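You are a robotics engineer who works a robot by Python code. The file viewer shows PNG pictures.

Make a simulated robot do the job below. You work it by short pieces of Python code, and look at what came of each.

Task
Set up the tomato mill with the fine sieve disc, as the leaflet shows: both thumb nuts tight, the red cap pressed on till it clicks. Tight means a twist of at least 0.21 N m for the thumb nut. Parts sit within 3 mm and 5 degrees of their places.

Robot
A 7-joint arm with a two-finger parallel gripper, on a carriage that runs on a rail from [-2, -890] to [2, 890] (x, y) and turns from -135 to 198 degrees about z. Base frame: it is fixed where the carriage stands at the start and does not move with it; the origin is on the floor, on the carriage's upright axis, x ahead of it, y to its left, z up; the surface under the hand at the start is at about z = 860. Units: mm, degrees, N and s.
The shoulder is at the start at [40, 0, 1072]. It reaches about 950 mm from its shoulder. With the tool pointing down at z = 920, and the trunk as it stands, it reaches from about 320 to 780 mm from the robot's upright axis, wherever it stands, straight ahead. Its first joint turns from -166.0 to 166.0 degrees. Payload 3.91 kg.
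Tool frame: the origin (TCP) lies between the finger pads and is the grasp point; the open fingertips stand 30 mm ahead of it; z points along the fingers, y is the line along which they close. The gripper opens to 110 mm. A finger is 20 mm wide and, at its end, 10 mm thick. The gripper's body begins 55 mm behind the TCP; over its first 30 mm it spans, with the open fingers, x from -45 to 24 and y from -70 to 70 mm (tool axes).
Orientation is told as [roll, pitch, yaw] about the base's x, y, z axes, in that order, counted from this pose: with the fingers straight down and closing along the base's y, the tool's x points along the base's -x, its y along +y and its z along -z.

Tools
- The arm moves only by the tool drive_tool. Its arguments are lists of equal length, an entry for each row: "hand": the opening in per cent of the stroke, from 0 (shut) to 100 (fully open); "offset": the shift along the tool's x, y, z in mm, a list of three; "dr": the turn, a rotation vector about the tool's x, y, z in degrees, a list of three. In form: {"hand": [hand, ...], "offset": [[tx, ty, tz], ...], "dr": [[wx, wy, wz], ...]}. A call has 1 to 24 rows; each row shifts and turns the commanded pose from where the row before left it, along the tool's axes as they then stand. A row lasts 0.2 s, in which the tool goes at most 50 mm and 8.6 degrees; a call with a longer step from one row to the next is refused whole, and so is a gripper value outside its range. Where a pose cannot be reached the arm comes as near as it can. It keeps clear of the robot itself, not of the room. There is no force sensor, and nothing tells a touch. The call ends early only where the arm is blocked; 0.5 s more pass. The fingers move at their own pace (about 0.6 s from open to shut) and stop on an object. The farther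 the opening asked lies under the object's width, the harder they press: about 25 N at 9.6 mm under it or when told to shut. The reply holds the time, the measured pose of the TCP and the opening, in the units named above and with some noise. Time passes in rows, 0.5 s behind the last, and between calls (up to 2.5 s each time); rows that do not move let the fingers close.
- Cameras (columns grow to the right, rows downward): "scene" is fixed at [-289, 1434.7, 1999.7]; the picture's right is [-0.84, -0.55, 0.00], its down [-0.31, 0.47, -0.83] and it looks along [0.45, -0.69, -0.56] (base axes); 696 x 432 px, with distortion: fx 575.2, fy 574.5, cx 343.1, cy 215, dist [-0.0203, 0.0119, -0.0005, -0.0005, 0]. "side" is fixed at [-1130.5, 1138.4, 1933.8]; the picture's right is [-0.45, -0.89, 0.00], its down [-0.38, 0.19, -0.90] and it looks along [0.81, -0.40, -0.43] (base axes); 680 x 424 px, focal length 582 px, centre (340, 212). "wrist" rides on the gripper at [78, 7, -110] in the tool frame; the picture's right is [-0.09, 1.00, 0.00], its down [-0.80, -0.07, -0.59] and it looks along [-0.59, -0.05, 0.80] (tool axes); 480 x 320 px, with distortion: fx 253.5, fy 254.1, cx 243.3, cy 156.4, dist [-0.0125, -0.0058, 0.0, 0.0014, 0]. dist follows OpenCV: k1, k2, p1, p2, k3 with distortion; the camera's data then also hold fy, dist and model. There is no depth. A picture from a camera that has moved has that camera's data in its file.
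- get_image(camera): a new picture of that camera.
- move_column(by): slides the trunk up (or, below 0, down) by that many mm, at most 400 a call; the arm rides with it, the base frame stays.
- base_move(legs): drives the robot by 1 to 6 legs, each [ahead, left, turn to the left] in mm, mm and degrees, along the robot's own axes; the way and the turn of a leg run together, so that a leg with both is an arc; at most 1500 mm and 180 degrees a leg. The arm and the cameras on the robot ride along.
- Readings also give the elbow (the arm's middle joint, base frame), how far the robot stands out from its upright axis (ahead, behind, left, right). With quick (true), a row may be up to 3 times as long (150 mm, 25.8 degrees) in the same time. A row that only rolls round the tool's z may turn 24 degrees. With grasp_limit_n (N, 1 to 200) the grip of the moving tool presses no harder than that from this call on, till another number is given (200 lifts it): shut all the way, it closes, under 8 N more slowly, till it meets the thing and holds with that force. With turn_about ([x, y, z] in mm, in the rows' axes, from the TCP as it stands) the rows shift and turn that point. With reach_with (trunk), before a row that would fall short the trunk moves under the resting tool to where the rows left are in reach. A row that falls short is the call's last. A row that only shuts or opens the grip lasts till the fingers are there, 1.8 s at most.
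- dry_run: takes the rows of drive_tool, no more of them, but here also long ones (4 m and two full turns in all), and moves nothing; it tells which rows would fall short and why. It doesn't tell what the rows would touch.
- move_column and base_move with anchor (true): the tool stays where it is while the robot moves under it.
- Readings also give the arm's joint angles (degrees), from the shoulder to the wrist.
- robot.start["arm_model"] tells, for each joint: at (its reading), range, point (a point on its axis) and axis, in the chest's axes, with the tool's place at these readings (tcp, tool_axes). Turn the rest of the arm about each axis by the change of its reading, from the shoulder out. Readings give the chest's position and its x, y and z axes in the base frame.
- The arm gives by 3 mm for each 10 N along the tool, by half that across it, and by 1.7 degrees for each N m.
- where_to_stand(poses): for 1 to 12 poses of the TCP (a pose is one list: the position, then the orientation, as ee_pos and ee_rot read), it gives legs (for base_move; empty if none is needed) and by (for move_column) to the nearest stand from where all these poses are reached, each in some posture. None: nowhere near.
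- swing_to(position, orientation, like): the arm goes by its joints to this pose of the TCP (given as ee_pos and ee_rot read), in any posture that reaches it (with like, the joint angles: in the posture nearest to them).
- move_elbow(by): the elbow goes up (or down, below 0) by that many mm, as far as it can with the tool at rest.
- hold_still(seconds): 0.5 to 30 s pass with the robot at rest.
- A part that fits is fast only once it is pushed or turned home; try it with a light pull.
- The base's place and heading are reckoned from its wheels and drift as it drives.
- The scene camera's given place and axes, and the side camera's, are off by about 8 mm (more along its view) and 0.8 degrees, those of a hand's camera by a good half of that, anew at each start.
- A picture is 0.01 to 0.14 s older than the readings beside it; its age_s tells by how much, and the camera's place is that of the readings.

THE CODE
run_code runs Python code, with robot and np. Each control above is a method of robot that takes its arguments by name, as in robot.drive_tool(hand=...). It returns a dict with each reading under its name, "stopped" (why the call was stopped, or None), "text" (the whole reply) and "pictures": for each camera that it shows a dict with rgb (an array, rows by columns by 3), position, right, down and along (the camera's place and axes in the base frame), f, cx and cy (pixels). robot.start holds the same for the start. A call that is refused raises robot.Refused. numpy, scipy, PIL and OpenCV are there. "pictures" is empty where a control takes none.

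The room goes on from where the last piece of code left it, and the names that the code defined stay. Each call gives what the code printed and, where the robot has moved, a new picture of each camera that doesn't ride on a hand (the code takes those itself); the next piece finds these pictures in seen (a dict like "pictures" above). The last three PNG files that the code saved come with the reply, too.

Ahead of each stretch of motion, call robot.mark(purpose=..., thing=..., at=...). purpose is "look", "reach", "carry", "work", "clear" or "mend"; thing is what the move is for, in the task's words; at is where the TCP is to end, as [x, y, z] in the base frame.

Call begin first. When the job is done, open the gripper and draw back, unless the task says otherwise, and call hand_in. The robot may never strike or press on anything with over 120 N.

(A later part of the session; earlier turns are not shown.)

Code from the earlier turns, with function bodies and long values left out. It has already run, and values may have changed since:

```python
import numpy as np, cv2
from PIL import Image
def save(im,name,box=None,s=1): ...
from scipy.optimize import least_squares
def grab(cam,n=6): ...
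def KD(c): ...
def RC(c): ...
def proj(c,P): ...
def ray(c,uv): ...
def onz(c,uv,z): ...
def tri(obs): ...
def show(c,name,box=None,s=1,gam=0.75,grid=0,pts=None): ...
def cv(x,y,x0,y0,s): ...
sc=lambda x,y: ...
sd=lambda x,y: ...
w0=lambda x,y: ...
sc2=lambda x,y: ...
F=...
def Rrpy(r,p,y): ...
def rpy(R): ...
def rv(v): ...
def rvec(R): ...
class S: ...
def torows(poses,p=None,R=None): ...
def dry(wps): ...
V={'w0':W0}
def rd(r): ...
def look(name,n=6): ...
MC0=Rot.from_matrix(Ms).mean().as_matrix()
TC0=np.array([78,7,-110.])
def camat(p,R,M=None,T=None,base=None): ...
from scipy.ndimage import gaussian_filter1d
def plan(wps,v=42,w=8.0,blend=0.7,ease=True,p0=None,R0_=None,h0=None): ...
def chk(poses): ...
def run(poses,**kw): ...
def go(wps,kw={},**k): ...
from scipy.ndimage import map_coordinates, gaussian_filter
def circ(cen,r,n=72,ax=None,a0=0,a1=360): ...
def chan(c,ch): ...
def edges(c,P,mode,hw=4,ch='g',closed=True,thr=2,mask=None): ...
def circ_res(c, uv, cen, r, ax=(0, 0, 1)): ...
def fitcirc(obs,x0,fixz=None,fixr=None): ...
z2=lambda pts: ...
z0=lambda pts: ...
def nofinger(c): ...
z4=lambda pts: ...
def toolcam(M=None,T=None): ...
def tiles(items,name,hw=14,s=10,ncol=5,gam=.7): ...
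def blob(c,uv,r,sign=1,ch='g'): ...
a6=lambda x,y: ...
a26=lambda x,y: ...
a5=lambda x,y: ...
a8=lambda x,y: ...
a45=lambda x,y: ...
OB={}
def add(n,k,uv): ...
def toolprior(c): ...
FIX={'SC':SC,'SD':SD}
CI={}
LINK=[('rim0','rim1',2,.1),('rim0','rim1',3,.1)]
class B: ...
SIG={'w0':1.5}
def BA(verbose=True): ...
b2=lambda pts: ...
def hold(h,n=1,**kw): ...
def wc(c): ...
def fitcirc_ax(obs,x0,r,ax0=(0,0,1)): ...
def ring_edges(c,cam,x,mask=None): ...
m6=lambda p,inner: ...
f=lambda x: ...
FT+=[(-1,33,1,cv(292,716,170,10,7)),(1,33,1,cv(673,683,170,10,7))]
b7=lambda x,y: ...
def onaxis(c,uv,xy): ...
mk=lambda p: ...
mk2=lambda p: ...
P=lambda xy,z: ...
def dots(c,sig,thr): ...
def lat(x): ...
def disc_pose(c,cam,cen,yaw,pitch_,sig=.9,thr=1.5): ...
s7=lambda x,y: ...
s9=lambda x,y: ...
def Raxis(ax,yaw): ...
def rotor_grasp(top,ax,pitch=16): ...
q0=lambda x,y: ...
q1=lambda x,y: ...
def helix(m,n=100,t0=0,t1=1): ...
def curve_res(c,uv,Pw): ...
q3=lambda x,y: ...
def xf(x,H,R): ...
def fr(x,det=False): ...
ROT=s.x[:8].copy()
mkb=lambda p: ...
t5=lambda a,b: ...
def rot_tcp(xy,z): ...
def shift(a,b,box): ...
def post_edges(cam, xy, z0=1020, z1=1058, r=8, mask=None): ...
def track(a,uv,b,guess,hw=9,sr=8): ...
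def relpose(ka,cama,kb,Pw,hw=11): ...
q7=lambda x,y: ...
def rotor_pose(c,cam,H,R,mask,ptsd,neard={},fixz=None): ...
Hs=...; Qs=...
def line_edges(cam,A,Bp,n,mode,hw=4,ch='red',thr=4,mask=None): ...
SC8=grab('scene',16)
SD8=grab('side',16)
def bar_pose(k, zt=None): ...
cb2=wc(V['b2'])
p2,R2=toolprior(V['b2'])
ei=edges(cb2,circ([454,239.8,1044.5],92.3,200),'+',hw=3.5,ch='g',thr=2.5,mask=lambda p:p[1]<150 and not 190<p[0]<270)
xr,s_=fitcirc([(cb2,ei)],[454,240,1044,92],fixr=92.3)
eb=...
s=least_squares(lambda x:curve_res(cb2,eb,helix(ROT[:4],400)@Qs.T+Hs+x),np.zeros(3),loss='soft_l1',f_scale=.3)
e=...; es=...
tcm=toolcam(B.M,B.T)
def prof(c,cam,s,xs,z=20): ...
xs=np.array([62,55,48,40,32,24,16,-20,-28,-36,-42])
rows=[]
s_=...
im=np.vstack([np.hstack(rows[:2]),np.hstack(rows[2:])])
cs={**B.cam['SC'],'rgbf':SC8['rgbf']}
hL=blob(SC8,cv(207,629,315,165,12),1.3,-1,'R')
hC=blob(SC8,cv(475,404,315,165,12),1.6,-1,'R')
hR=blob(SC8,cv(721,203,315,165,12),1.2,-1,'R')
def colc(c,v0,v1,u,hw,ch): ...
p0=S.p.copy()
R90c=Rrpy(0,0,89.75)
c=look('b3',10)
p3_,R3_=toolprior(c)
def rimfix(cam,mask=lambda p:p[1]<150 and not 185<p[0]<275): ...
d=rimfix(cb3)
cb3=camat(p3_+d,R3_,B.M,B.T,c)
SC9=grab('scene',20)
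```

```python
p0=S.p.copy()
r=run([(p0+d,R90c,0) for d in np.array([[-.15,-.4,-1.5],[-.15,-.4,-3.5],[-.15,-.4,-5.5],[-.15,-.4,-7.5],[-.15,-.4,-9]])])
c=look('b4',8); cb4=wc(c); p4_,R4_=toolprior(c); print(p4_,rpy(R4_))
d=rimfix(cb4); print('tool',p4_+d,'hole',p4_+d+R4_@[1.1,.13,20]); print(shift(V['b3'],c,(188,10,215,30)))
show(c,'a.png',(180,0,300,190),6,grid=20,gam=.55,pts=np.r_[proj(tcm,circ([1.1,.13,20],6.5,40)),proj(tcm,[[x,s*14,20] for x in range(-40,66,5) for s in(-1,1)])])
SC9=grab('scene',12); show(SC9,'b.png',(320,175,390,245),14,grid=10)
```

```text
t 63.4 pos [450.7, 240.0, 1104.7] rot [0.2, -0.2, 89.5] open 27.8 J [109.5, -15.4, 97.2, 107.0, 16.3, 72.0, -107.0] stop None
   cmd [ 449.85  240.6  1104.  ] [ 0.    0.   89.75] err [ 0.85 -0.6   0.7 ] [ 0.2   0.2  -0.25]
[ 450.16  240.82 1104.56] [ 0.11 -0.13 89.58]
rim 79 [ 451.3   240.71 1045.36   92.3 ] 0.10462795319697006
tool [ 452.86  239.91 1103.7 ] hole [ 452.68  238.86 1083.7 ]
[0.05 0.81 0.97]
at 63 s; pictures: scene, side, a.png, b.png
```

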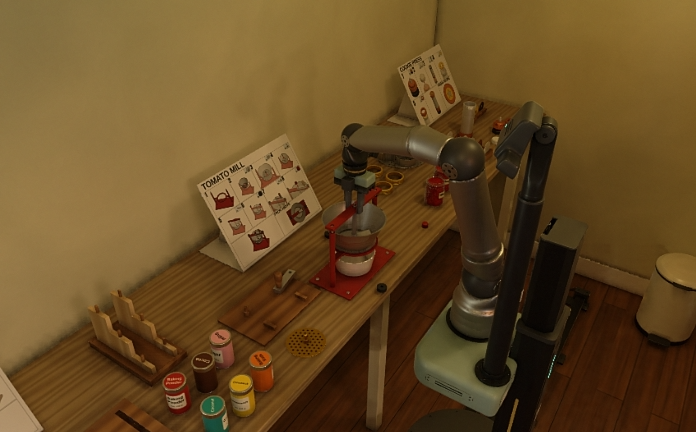

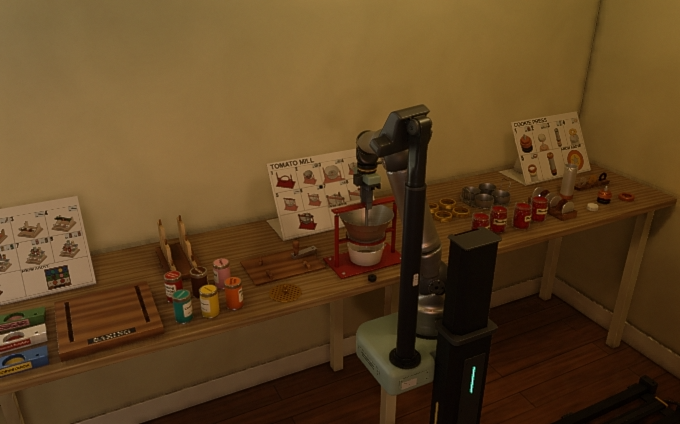

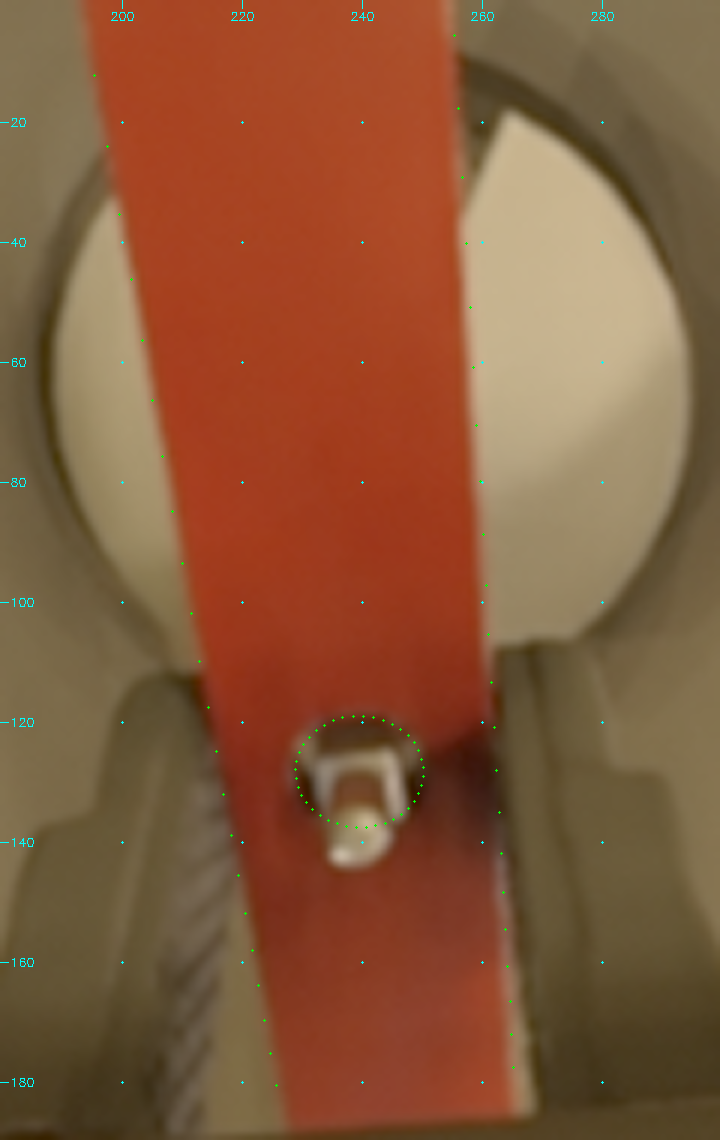

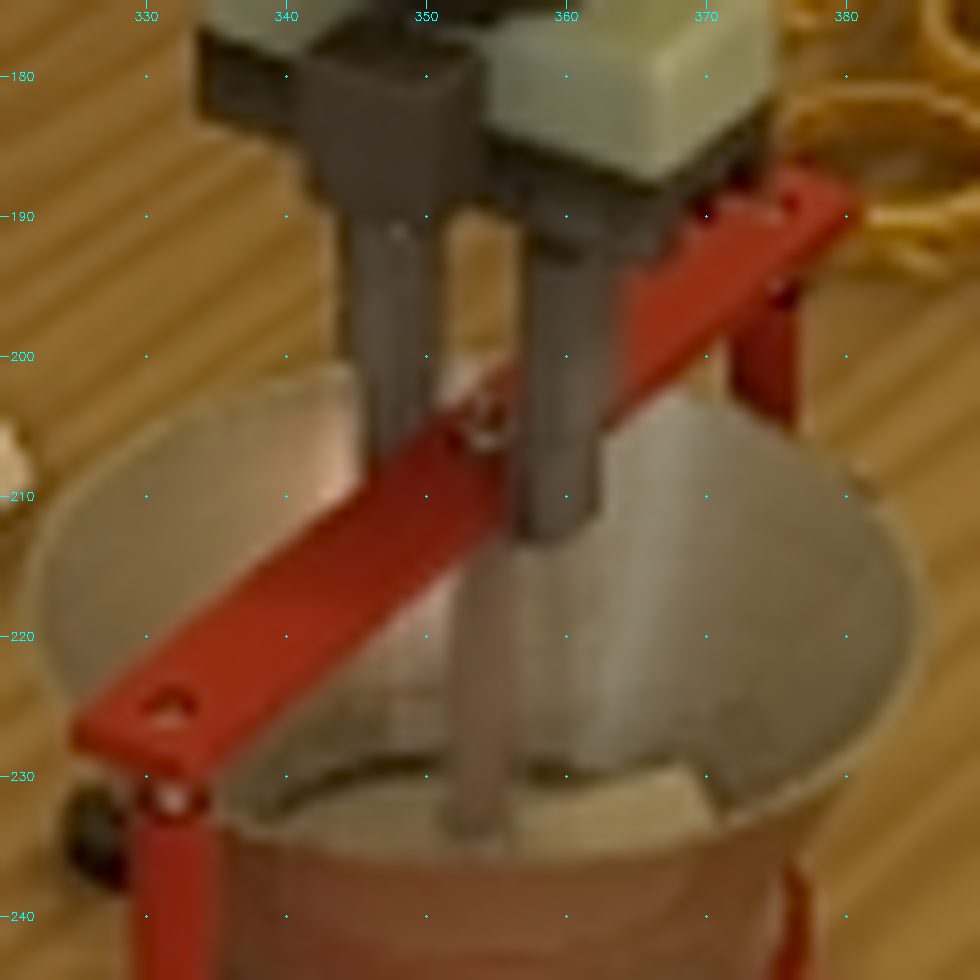

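```python
p0=S.p.copy()
r=run([(p0+[0,.15,d],R90c,0) for d in (-3,-6.5,-10,-13,-15,-16.5)])
c=look('b5',8); c['loaded']=True; cb5=wc(c); p5_,R5_=toolprior(c); print(p5_,rpy(R5_))
d=rimfix(cb5); print('tool',p5_+d,'hole',p5_+d+R5_@[1.1,.13,20])
show(c,'a.png',(180,0,300,190),6,grid=20,gam=.55,pts=np.r_[proj(tcm,circ([1.1,.13,20],6.5,40)),proj(tcm,[[x,s*14,20] for x in range(-40,66,5) for s in(-1,1)])])
SC9=grab('scene',12); show(SC9,'b.png',(320,175,390,245),14,grid=10)
```

```text
t 64.8 pos [450.2, 241.0, 1089.2] rot [0.2, -0.3, 89.6] open 27.8 J [111.4, -16.4, 98.8, 108.5, 17.5, 70.0, -108.1] stop None
   cmd [ 449.85  240.75 1087.5 ] [ 0.    0.   89.75] err [0.35 0.25 1.7 ] [ 0.3   0.2  -0.15]
[ 450.33  241.15 1089.3 ] [ 0.11 -0.19 89.62]
rim 57 [ 451.28  240.95 1044.6    92.3 ] 0.11882433584836073
tool [ 453.05  240.   1089.2 ] hole [ 452.87  238.97 1069.2 ]
at 65 s; pictures: scene, side, a.png, b.png
```

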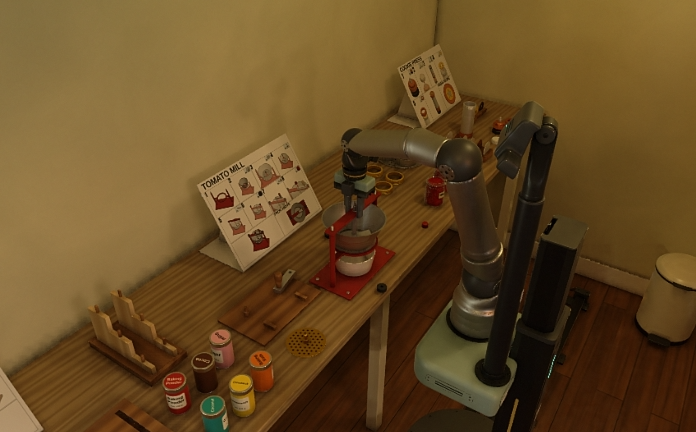

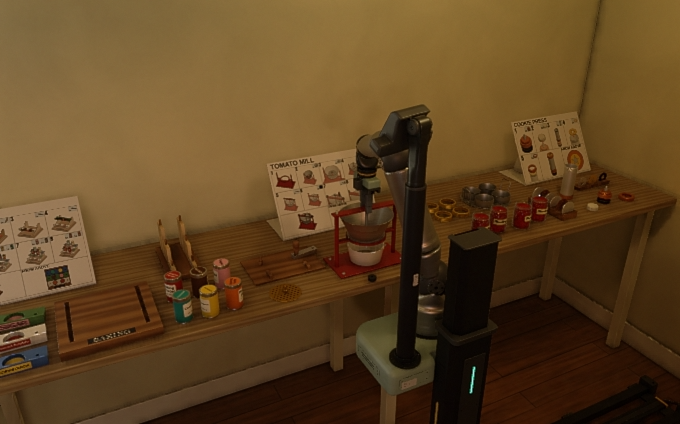

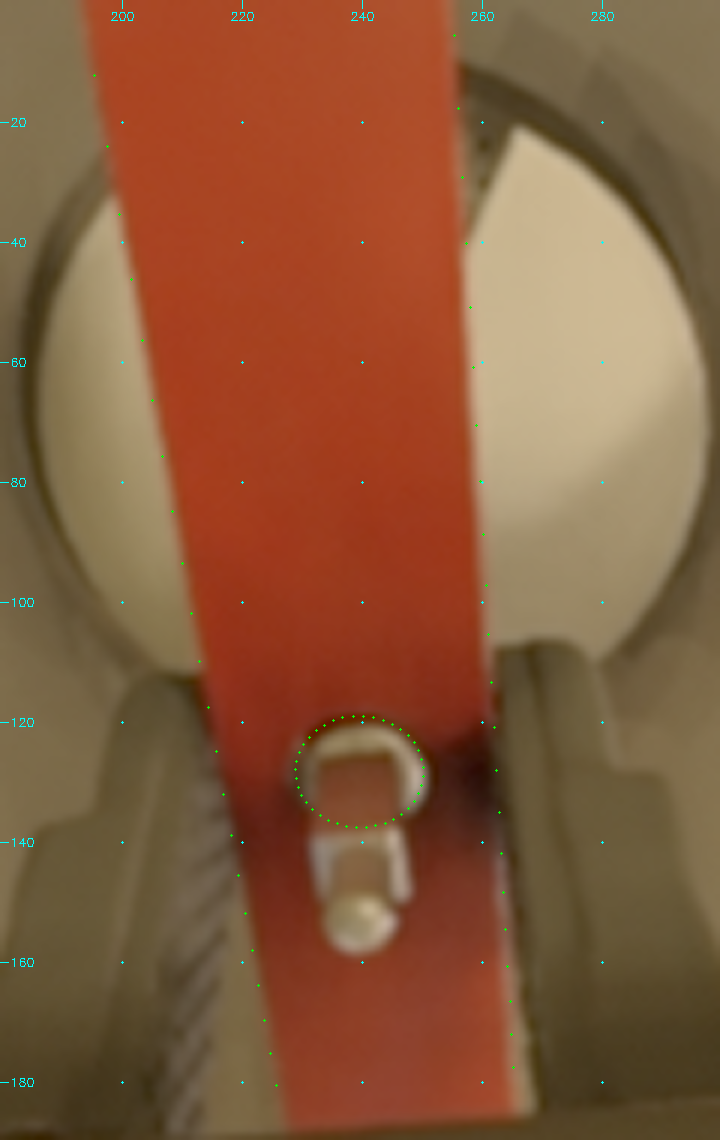

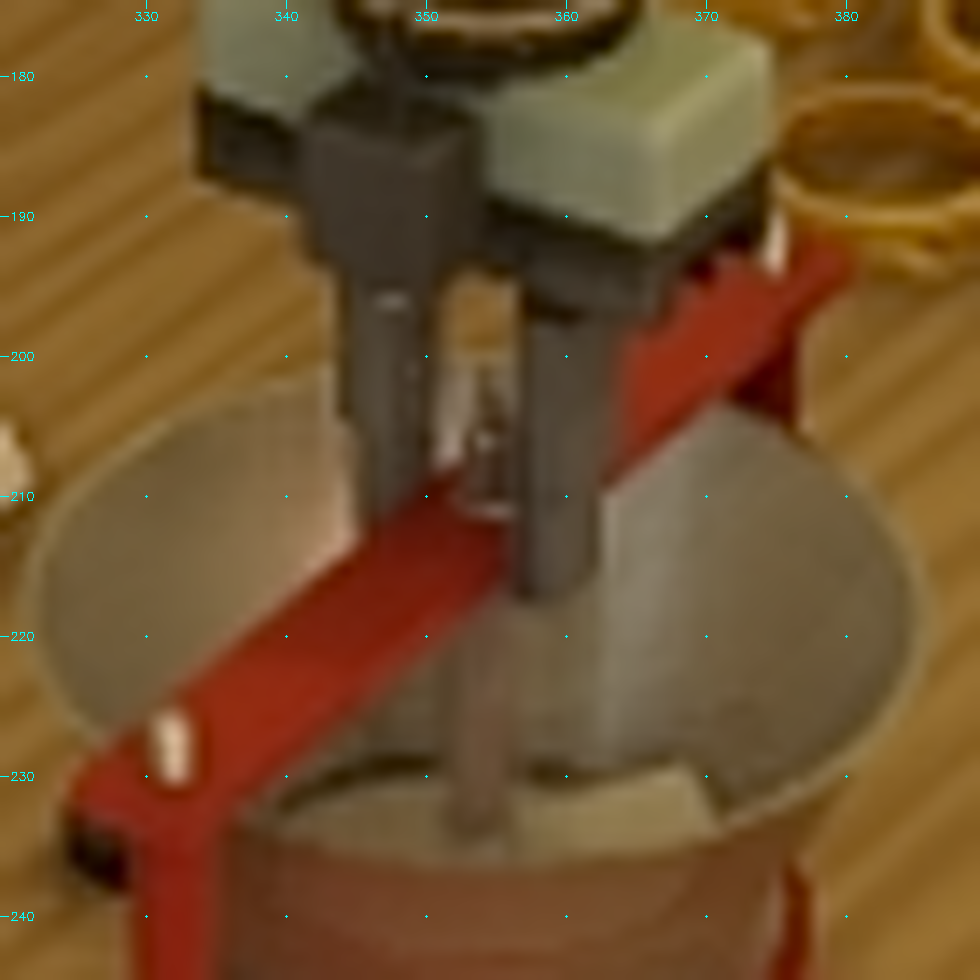

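```python
obs={}
for k in('d4','r3','r4','r7'):
    cam=B.cam[k]; obs[k]=edges(cam,circ([454.1,239.8,1044.7],92.3,200),'+',hw=2.5,ch='g',thr=2.5,mask=lambda p:p[1]<(112 if k!='r4' else 125))
for k in('b2','b3','b4'):
    cam=wc(V[k]); obs[k]=edges(cam,circ([451.6,240.8,1044.8],92.3,200),'+',hw=2.5,ch='g',thr=2.5,mask=lambda p:p[1]<150 and not 185<p[0]<275)
CI['rim3']=dict(x0=np.array([453,240.2,1044.7,92.3]),obs=obs)
add('leafBL','b2',a26(302,439)); add('pB','b2',a26(72,57))
import inspect
src=None
def BA(verbose=True,tipz=2.0):
    vs=sorted({k for n in OB for k in OB[n]}|{k for n in CI for k in CI[n]['obs']}); wv=[k for k in vs if k not in FIX]; fv=[k for k in vs if k in FIX]
    pn=[n for n in OB if len(OB[n])>1]; cn=list(CI); pri={k:toolprior(V[k]) for k in wv}; al=wv+fv
    def cam1(x,i):
        k=al[i]; d=x[8+6*i:14+6*i]
        if k in FIX:
            c=dict(FIX[k]);A=RC(c)@rv(d[3:]).T;c.update(position=c['position']+d[:3],right=A[0],down=A[1],along=A[2]);return c,None
        tl=(pri[k][0]+d[:3],rv(d[3:])@pri[k][1]); return camat(*tl,rv(x[:3])@MC0,TC0+x[3:6],V[k]),tl
    n0=8+6*len(vs); x0=np.zeros(n0); x0[6]=8.9; x0[:3]=rvec(B.M@MC0.T); x0[3:6]=B.T-TC0
    C={k:cam1(x0,i)[0] for i,k in enumerate(al)}
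    P0=[B.P[n] if n in B.P else tri([(C[k],uv) for k,uv in OB[n].items()])[0] for n in pn]
    x0=np.r_[x0,np.ravel(P0),np.ravel([B.C.get(n,CI[n]['x0']) for n in cn])]; n1=n0+3*len(pn)
    byv={k:[(i,OB[n][k]) for i,n in enumerate(pn) if k in OB[n]] for k in vs}
    def fv_(x,i):
        k=al[i]; c=cam1(x,i)[0]; d=x[8+6*i:14+6*i]; Pq=x[n0:n1].reshape(-1,3);Cc=x[n1:].reshape(-1,4)
        r=[d[:3]/10,d[3:]/.7] if k in FIX else [d[:3]/SIG.get(k,.65),d[3:]/.1]
        if byv[k]: r.append((proj(c,Pq[[j for j,_ in byv[k]]])-[uv for _,uv in byv[k]]).ravel()/.35)
        for j,n in enumerate(cn):
            if k in CI[n]['obs']: e=circ_res(c,CI[n]['obs'][k],Cc[j,:3],Cc[j,3]); r.append(e/.3/np.sqrt(max(1,len(e)/12)))
        return np.concatenate(r)
    def fg(x):
        Cc=x[n1:].reshape(-1,4); tc=toolcam(rv(x[:3])@MC0,TC0+x[3:6])
        return np.concatenate([x[:3]/.35,x[3:6]/4,[x[7]/tipz],((proj(tc,[[xs*x[6],s*op/2,30+x[7]] for s,op,xs,uv in FT])-[uv for *_,uv in FT])/.8).ravel(),[(Cc[cn.index(a),i]-Cc[cn.index(b_),i])/s for a,b_,i,s in LINK]])
    blocks=[(fg,list(range(8))+list(range(n1,len(x0))))]
    for i,k in enumerate(al):
        idx=(list(range(6)) if k not in FIX else [])+list(range(8+6*i,14+6*i))+[n0+3*j+q for j,_ in byv[k] for q in range(3)]+[n1+4*j+q for j,n in enumerate(cn) if k in CI[n]['obs'] for q in range(4)]
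        blocks.append(((lambda x,i=i:fv_(x,i)),idx))
    f=lambda x:np.concatenate([g(x) for g,_ in blocks])
    def J(x):
        o=[]
        for g,idx in blocks:
            r=g(x); A=np.zeros((len(r),len(x)))
            for j in idx: y=x.copy(); y[j]+=1e-3; A[:,j]=(g(y)-r)/1e-3
            o.append(A)
        return np.vstack(o)
    s=least_squares(f,x0,J,loss='soft_l1',f_scale=1.5,x_scale='jac',max_nfev=25); x=s.x
    B.M=rv(x[:3])@MC0;B.T=TC0+x[3:6]
    for i,k in enumerate(al): B.cam[k],B.tool[k]=cam1(x,i)
    B.P.update(zip(pn,x[n0:n1].reshape(-1,3))); B.C.update(zip(cn,x[n1:].reshape(-1,4)))
    sd_=np.sqrt(np.diag(np.linalg.pinv(s.jac.T@s.jac))); print('mount',x[:8],'sd',sd_[:8],'cost',s.cost)
    if verbose:
        for i,k in enumerate(al): print(k,x[8+6*i:14+6*i],'max res %.1f'%abs(fv_(x,i)[6:]).max())
        for n in('studR','studL','nutF','nutB','crH','brC','scrFL','leafBL'): print(n,B.P[n])
        print(B.C)
M_old,T_old=B.M.copy(),B.T.copy()
BA()
```

```text
mount [-0.24  0.12 -0.38  0.99  2.23 -7.71  9.13 -3.24] sd [0.08 0.07 0.07 0.5  0.29 1.12 0.23 1.28] cost 80.43335136617686
b0 [ 0.27 -1.64 -0.26 -0.01  0.    0.  ] max res 0.6
b2 [ 0.04 -0.13  0.01 -0.   -0.05  0.  ] max res 0.5
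b3 [ 0.14  0.03  0.39  0.01  0.01 -0.  ] max res 0.4
b4 [ 0.53  0.07 -0.39  0.   -0.    0.  ] max res 0.4
d0 [-0.49  0.42 -0.45 -0.    0.01  0.01] max res 0.4
d4 [ 0.09  0.18  0.43 -0.03  0.04 -0.04] max res 1.9
r0 [ 0.13  0.26  0.64 -0.   -0.09  0.03] max res 1.7
r1 [-0.1  -0.45  0.37 -0.05  0.02 -0.03] max res 1.1
r3 [-0.8   0.42 -0.86 -0.03 -0.08  0.03] max res 2.6
r4 [-0.1  -0.88 -0.44  0.05  0.01 -0.04] max res 1.2
r7 [-0.05  0.14  0.23  0.02  0.03  0.02] max res 0.8
w0 [ 1.03  0.98 -0.05 -0.08  0.07 -0.04] max res 1.3
w1 [ 0.26 -0.24 -0.43  0.13 -0.1   0.02] max res 1.5
w2 [ 0.    0.49  0.63  0.11 -0.01  0.01] max res 3.2
w3 [-0.44 -0.03 -0.53 -0.03  0.1   0.03] max res 0.5
w4 [-0.19 -0.39  0.12 -0.01 -0.02 -0.03] max res 1.2
w6 [ 0.1   0.14  0.09  0.01 -0.01 -0.  ] max res 0.1
w7 [ 0.24 -0.03  0.05 -0.   -0.01 -0.01] max res 0.2
w9 [ 0.24  0.02  0.04 -0.01 -0.05  0.04] max res 0.6
SC [ 3.04 -8.13  2.86 -0.2   0.4   0.32] max res 1.3
SD [-1.96 -2.2   0.95  0.01  0.4  -0.03] max res 1.8
studR [ 451.35  124.36 1084.53]
studL [ 451.12  353.84 1086.01]
nutF [323.53 283.45 878.87]
nutB [606.89 147.89 875.44]
crH [583.08 387.66 883.01]
brC [495.91 519.47 888.24]
scrFL [395.53 354.83 870.84]
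leafBL [718.52 449.61 863.64]
{'rim0': array([571.76, -14.97, 953.42,  93.97]), 'rim1': array([496.74, -36.66, 953.41,  93.94]), 'disc': array([388.16, 454.83, 858.72,  53.88]), 'rim2': array([ 451.59,  239.45, 1045.09,   93.85]), 'rim3': array([ 451.88,  239.82, 1049.24,   91.71])}
at 65 s; pictures: none, as the robot has not moved
```

```python
AM=robot.start['arm_model']
def fk(J,chest):
    pts=[np.array(p,float) for p in AM['point']]+[np.array(AM['tcp'],float)]; axs=[np.array(a,float) for a in AM['axis']]
    for i in range(7):
        Rj=rv(axs[i]/np.linalg.norm(axs[i])*(J[i]-AM['at'][i]))
        for j in range(i+1,8): pts[j]=pts[i]+Rj@(pts[j]-pts[i])
        for j in range(i+1,7): axs[j]=Rj@axs[j]
    return np.array(pts)+chest
p0=S.p+[0,0,1.8]; Rn=Rrpy(0,0,125); nb=B.P['nutB'].copy()
robot.mark(purpose='clear',thing='bridge',at=[450,241,1140])
ps=[(p0,R90c,0),(p0,R90c,36),(p0,R90c,42)]+plan([(p0+[0,0,58],R90c,42,25),([590,160,1150],Rrpy(0,0,112),42,42),([nb[0],nb[1],1090],Rrpy(0,0,122),42,42),([nb[0],nb[1],950],Rn,42,36)],p0=p0,h0=42,blend=.6)
chk(ps); run(ps[:6]) if False else None
robot.mark(purpose='reach',thing='thumb nut',at=[nb[0],nb[1],897])
r=run(ps); print(fk(r['joint angles'],r['chest position']).round())
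c=look('n0',10); show(c,'a.png',s=2.6,grid=40); show(c,'b.png',(205,60,275,130),14,grid=10,gam=.5)
```

```text
16 rows, max step [39.9  5.9] every row is in reach
t 68.9 pos [605.6, 149.2, 949.8] rot [-0.1, 0.3, 124.9] open 45.8 J [156.2, -46.2, 126.3, 87.2, 39.3, 66.7, -162.3] stop None
   cmd [606.89 147.89 950.  ] [  0.   0. 125.] err [-1.29  1.31 -0.2 ] [-0.19 -0.25 -0.1 ]
[[  40.  248.  863.]
 [  40.  248. 1023.]
 [ 116.  281. 1101.]
 [ 318.  337. 1270.]
 [ 426.  285. 1251.]
 [ 605.  149. 1155.]
 [ 605.  149. 1085.]
 [ 606.  149.  950.]]
at 69 s; pictures: scene, side, a.png, b.png
```

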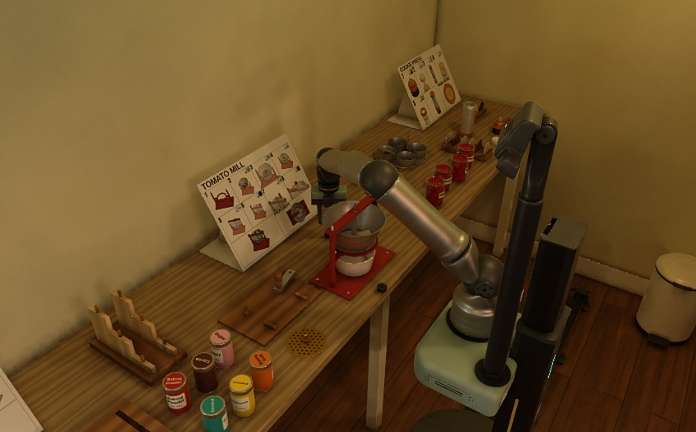

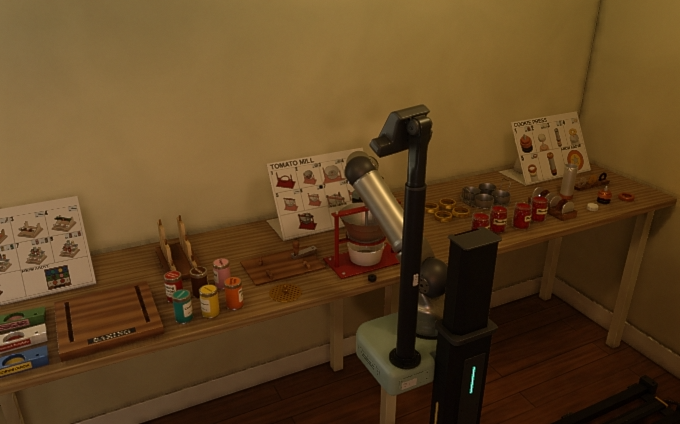

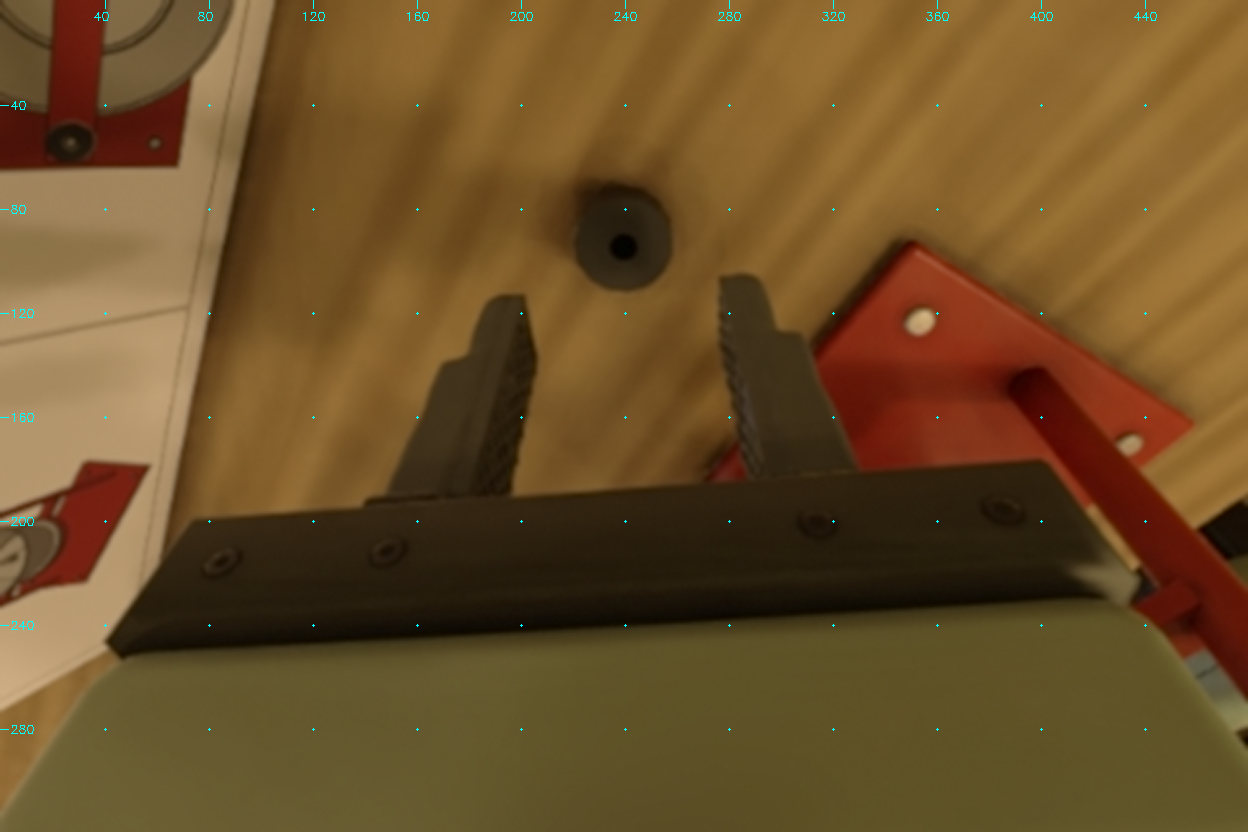

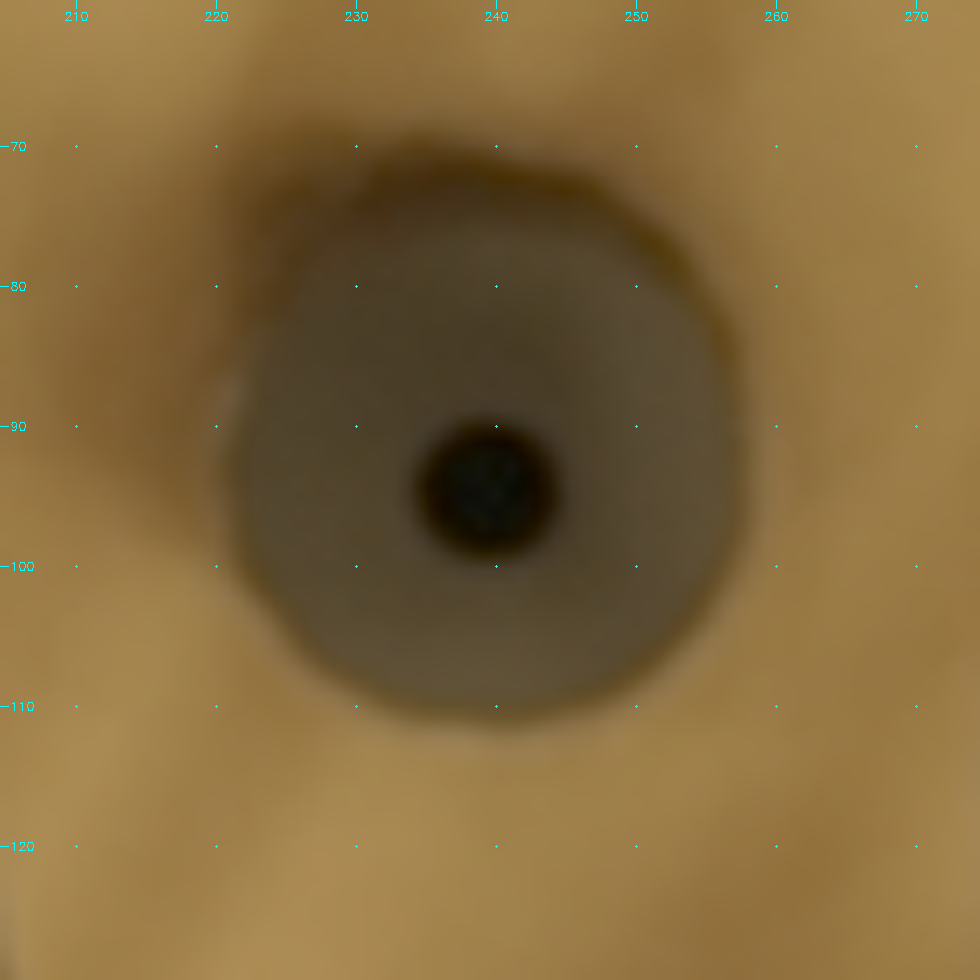

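```python
add('nutB','n0',blob(V['n0'],cv(489,490,205,60,14),5,-1,'R')); add('scrBR','n0',blob(V['n0'],a26(919,321),5.3,1,'G')); add('pB','n0',a26(180,168))
BA(False); cn=B.cam['n0']; print(B.tool['n0'][0],S.p,B.P['nutB'],B.P['nutF'],B.P['scrBR'],B.P['studR'],B.P['studL'],B.C['rim3'])
nb=B.P['nutB'].copy()
e=edges(cn,circ(nb,14.7,48),'+',hw=3,ch='R',thr=3,mask=lambda p:p[1]>88); print(fitcirc([(cn,e)],np.r_[nb,14.7],fixz=nb[2]))
d=cn['position'][:2]-nb[:2]; d/=np.linalg.norm(d); print('bottom edge z',onaxis(cn,cv(495,163,205,60,14),nb[:2]+d*14.7)[2])
cs=B.cam['SC']; show(SC9,'a.png',(372,278,392,298),30,pts=np.r_[proj(cs,circ(B.P['nutF'],14.7,24)),proj(cs,circ(B.P['nutF']-[0,0,14],14.7,24))],gam=.5)
```

```text
mount [-0.22  0.11 -0.37  1.19  2.24 -7.6   9.15 -2.94] sd [0.07 0.07 0.07 0.48 0.29 1.08 0.23 1.25] cost 81.99923877397045
[606.18 148.02 949.64] [606.89 147.89 950.  ] [606.77 148.29 875.86] [323.51 283.37 878.84] [505.05 124.29 870.25] [ 451.21  124.47 1084.54] [ 450.95  353.86 1085.96] [ 451.81  239.85 1049.13   91.73]
(array([606.9 , 148.41, 875.86,  15.1 ]), np.float64(0.16112237174198352))
bottom edge z 864.2018197665486
at 69 s; pictures: a.png
```

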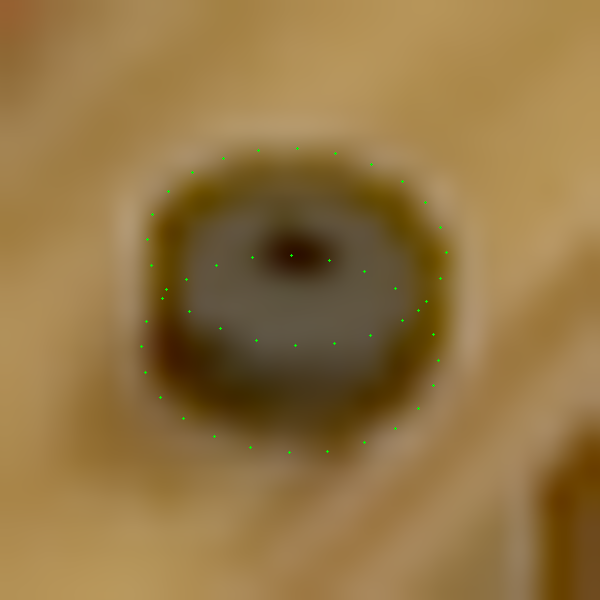

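```python
dev=B.tool['n0'][0]-S.p
gn=np.array([nb[0],nb[1],895.5])-dev+Rn[:,0]*0.2
robot.mark(purpose='reach',thing='thumb nut',at=[nb[0],nb[1],895.5])
ps=plan([(gn+[0,0,14],Rn,40,20),(gn,Rn,38,8)],blend=.5)+[(gn,Rn,0)]*3
chk(ps); r=run(ps); print(fk(r['joint angles'],r['chest position']).round()[3:6])
c=look('n1',8); c['loaded']=True
tcm=toolcam(B.M,B.T)
def nut_in_hand(c,z0=19.5):
    cc={**tcm,'rgbf':c['rgbf']}; h=blob(c,proj(tcm,[0,0,z0])[0],6.3,-1,'R'); return h,[onz(tcm,h,z).round(2).tolist() for z in(z0-1,z0,z0+1)]
print(nut_in_hand(c))
show(c,'a.png',(200,85,280,165),12,grid=10,gam=.5,pts=np.r_[proj(tcm,circ([0,0,19.5],15,48)),proj(tcm,circ([0,0,31.5],15,24,a0=-60,a1=60))])
```

```text
8 rows, max step [17.2  0. ] every row is in reach
t 71.1 pos [607.1, 148.7, 895.5] rot [-0.1, 0.0, 124.8] open 27.2 J [156.8, -50.9, 127.5, 88.9, 44.0, 62.5, -165.1] stop None
   cmd [607.59 148.   895.86] [  0.   0. 125.] err [-0.49  0.7  -0.36] [ 0.06 -0.08 -0.2 ]
[[ 337.  344. 1244.]
 [ 442.  290. 1215.]
 [ 608.  150. 1102.]]
(array([240.67, 130.03]), [[-0.53, 0.65, 18.5], [-1.11, 0.58, 19.5], [-1.7, 0.52, 20.5]])
at 71 s; pictures: scene, side, a.png
```

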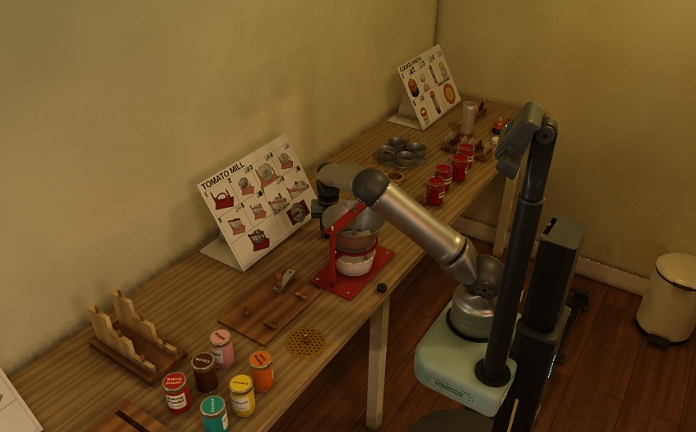

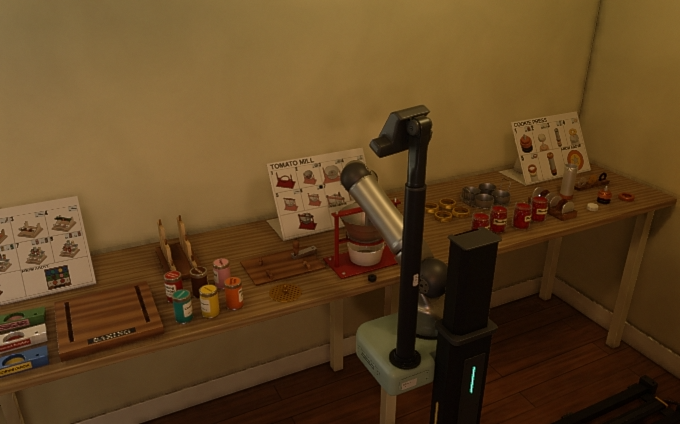

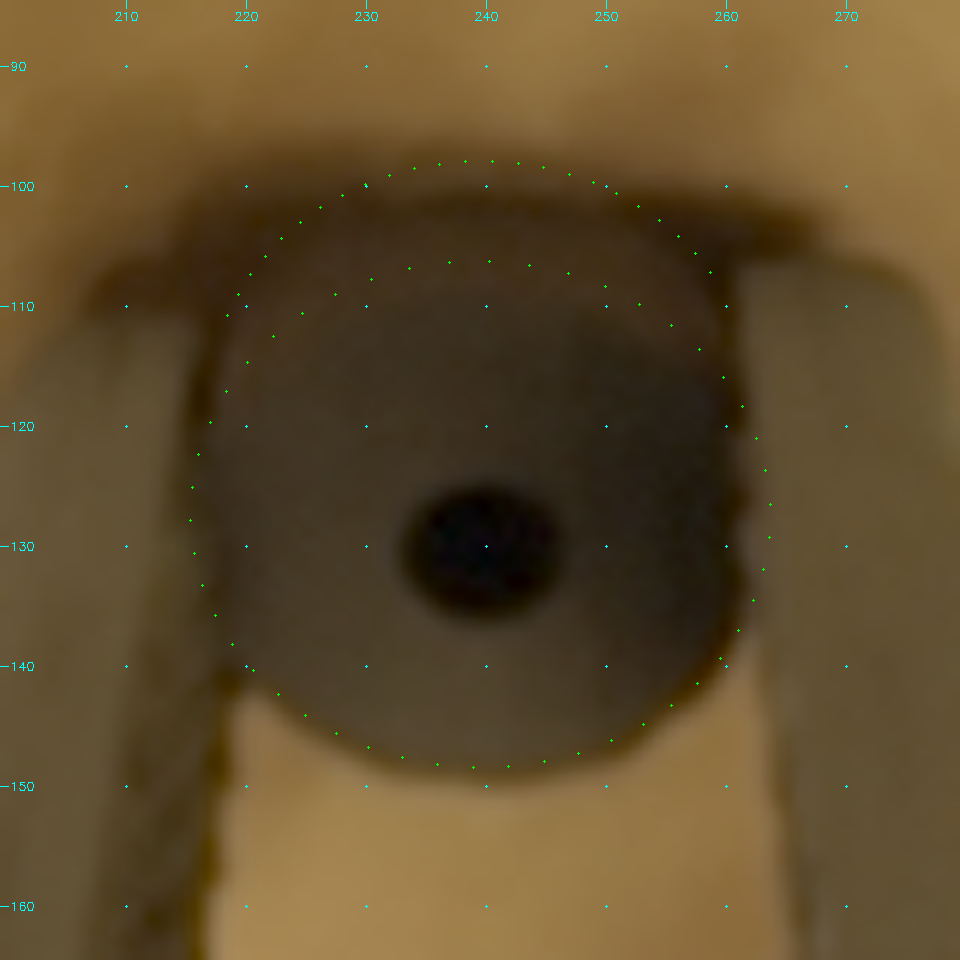

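```python
SR=B.P['studR'].copy(); SL=B.P['studL'].copy()
nin=np.array([-1.1,0,19.0])
tR=SR-Rn@nin; robot.mark(purpose='carry',thing='thumb nut',at=[tR[0],tR[1],1106])
r=go([(gn+[0,0,25],Rn,0,20),([590,145,1130],Rn,0,45),([475,127,1170],Rn,0,40),(P(tR[:2],1166),Rn,0,20),(P(tR[:2],1152),Rn,0,10)],blend=.6); print(r['text'])
c=look('n2',10); show(c,'a.png',s=2.6,grid=40); show(c,'b.png',(190,60,290,165),10,grid=10,gam=.5,pts=proj(wc(c),circ(SR,4,20)))
```

```text
13 rows, max step [43.2  0. ] every row is in reach
t 74.2 pos [452.1, 123.7, 1153.1] rot [-0.1, 0.0, 124.8] open 27.2 J [131.9, -15.3, 102.6, 97.4, 15.3, 79.5, -156.6] stop None
   cmd [ 451.84  123.57 1152.  ] [  0.   0. 125.] err [0.26 0.13 1.1 ] [ 0.06 -0.08 -0.2 ]
time: 74.2
ee_pos: [452.1, 123.7, 1153.1]
ee_rot: [-0.1, 0.0, 124.8]
opening: 27.2
joint angles: [131.9, -15.3, 102.6, 97.4, 15.3, 79.5, -156.6]
elbow: [140.1, 307.4, 1388.2]
joints allow a turn about the tool's z of: [360.0, -20.0]
trunk travel left (down, up): [-467.0, 123.0]
robot x, y, heading: [1.0, 248.0, -0.1]
stands out: [512.0, 209.0, 851.0, 1349.0]
chest position: [0.6, 249.6, 1021.6]
chest axes: [[1.0, -0.0015, 0.0001], [0.0015, 1.0, 0.0], [-0.0001, 0.0, 1.0]]
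at 74 s; pictures: scene, side, a.png, b.png
```

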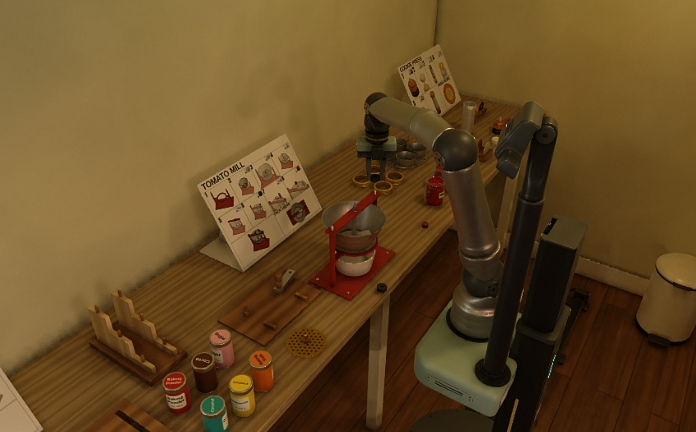

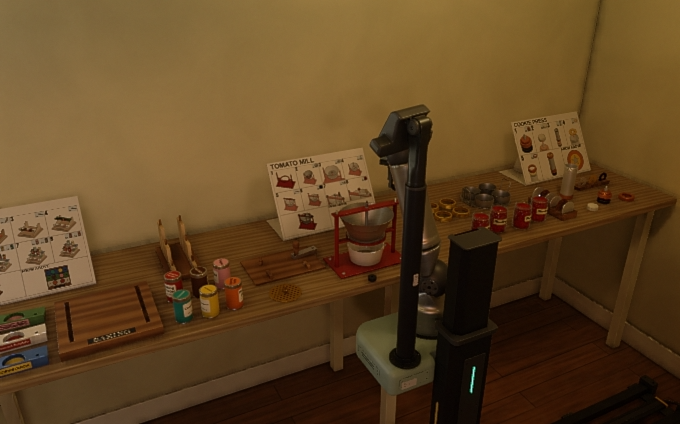

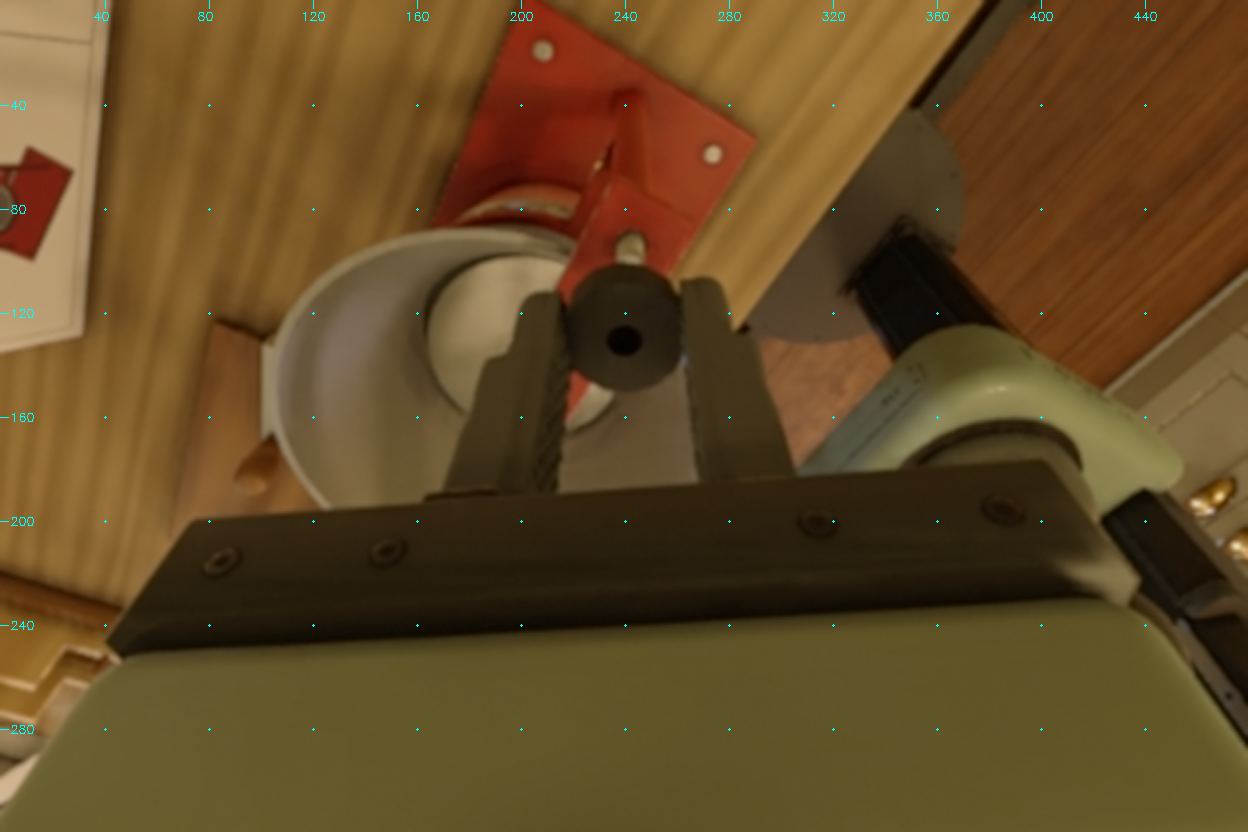

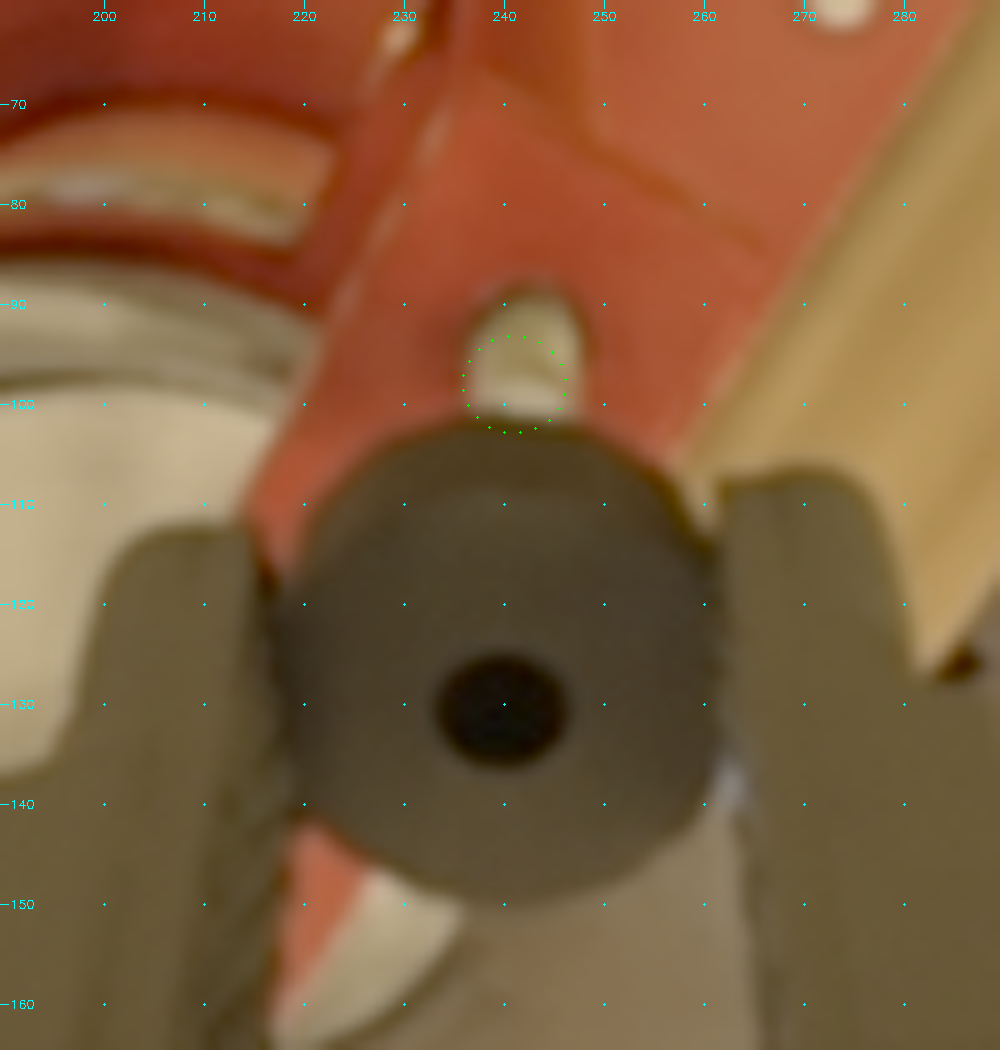

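```python
add('scrBR','n2',blob(V['n2'],a26(543,50),4,1,'G')); add('scrFR','n2',blob(V['n2'],a26(713,154),3.6,1,'G')); add('leafBL','n2',a26(82,336))
add('scrFR','SC',F['scrFR'][0][1]);add('scrFR','SD',F['scrFR'][1][1])
r3_=B.C['rim3']; cn2=wc(V['n2'])
CI['rim3']['obs']['n2']=edges(cn2,circ(r3_[:3],r3_[3],240),'+',hw=4,ch='g',thr=2.5,mask=lambda p:p[0]<200 and p[1]<185)
BA(False); cn2=B.cam['n2']; pn2,Rn2=B.tool['n2']; print(pn2,toolprior(V['n2'])[0],B.P['studR'],B.P['scrFR'],B.C['rim3'],len(CI['rim3']['obs']['n2']))
SR=B.P['studR'].copy()
print('bridge top from b5',B.cam['b4']['position'],B.tool['b4'][0])
pts=np.r_[proj(cn2,circ(SR,3.2,20)),proj(cn2,circ(P(SR[:2],1073),4.5,20)),proj(cn2,[[SR[0]+s*14,y,1073] for s in(-1,1) for y in range(111,150,3)])]
show(V['n2'],'b.png',(215,62,275,112),18,grid=10,gam=.6,pts=pts)
show(V['n2'],'a.png',(90,70,230,200),7,grid=20,gam=.6,pts=np.r_[CI['rim3']['obs']['n2']])
print(circ_res(cn2,CI['rim3']['obs']['n2'],B.C['rim3'][:3],B.C['rim3'][3]))
```

```text
mount [-0.21  0.08 -0.4   1.34  2.16 -7.58  9.17 -2.73] sd [0.07 0.06 0.07 0.46 0.28 1.05 0.23 1.23] cost 93.5055591662309
[ 452.32  123.72 1152.76] [ 452.03  124.03 1152.51] [ 451.05  124.48 1084.39] [394.67 125.   871.18] [ 451.78  239.86 1048.86   91.83] 77
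bridge top from b5 [ 441.13  161.49 1221.49] [ 450.66  241.04 1104.08]
[ 0.1   0.13  0.04  0.05  0.07  0.2   0.21  0.22  0.14  0.07  0.28  0.19  0.11 -0.06 -0.05 -0.04 -0.02  0.01  0.01  0.13  0.14  0.07  0.08  0.09
  0.1   0.12  0.13  0.14  0.05  0.17  2.68  3.27  0.16  0.04 -0.06 -0.06 -0.08  0.01  0.   -0.19 -0.21  0.08 -0.03  0.08 -0.04 -0.25 -0.15 -0.04
 -0.16 -0.16 -0.16 -0.06  0.03 -0.07 -0.27 -0.26 -0.07 -0.08 -0.07 -0.16 -0.17 -0.06 -0.05 -0.14 -0.15 -0.24 -0.13 -0.11 -0.01 -0.2  -0.29  0.03
  0.13  0.14  0.17  0.08  0.19]
at 74 s; pictures: b.png, a.png
```

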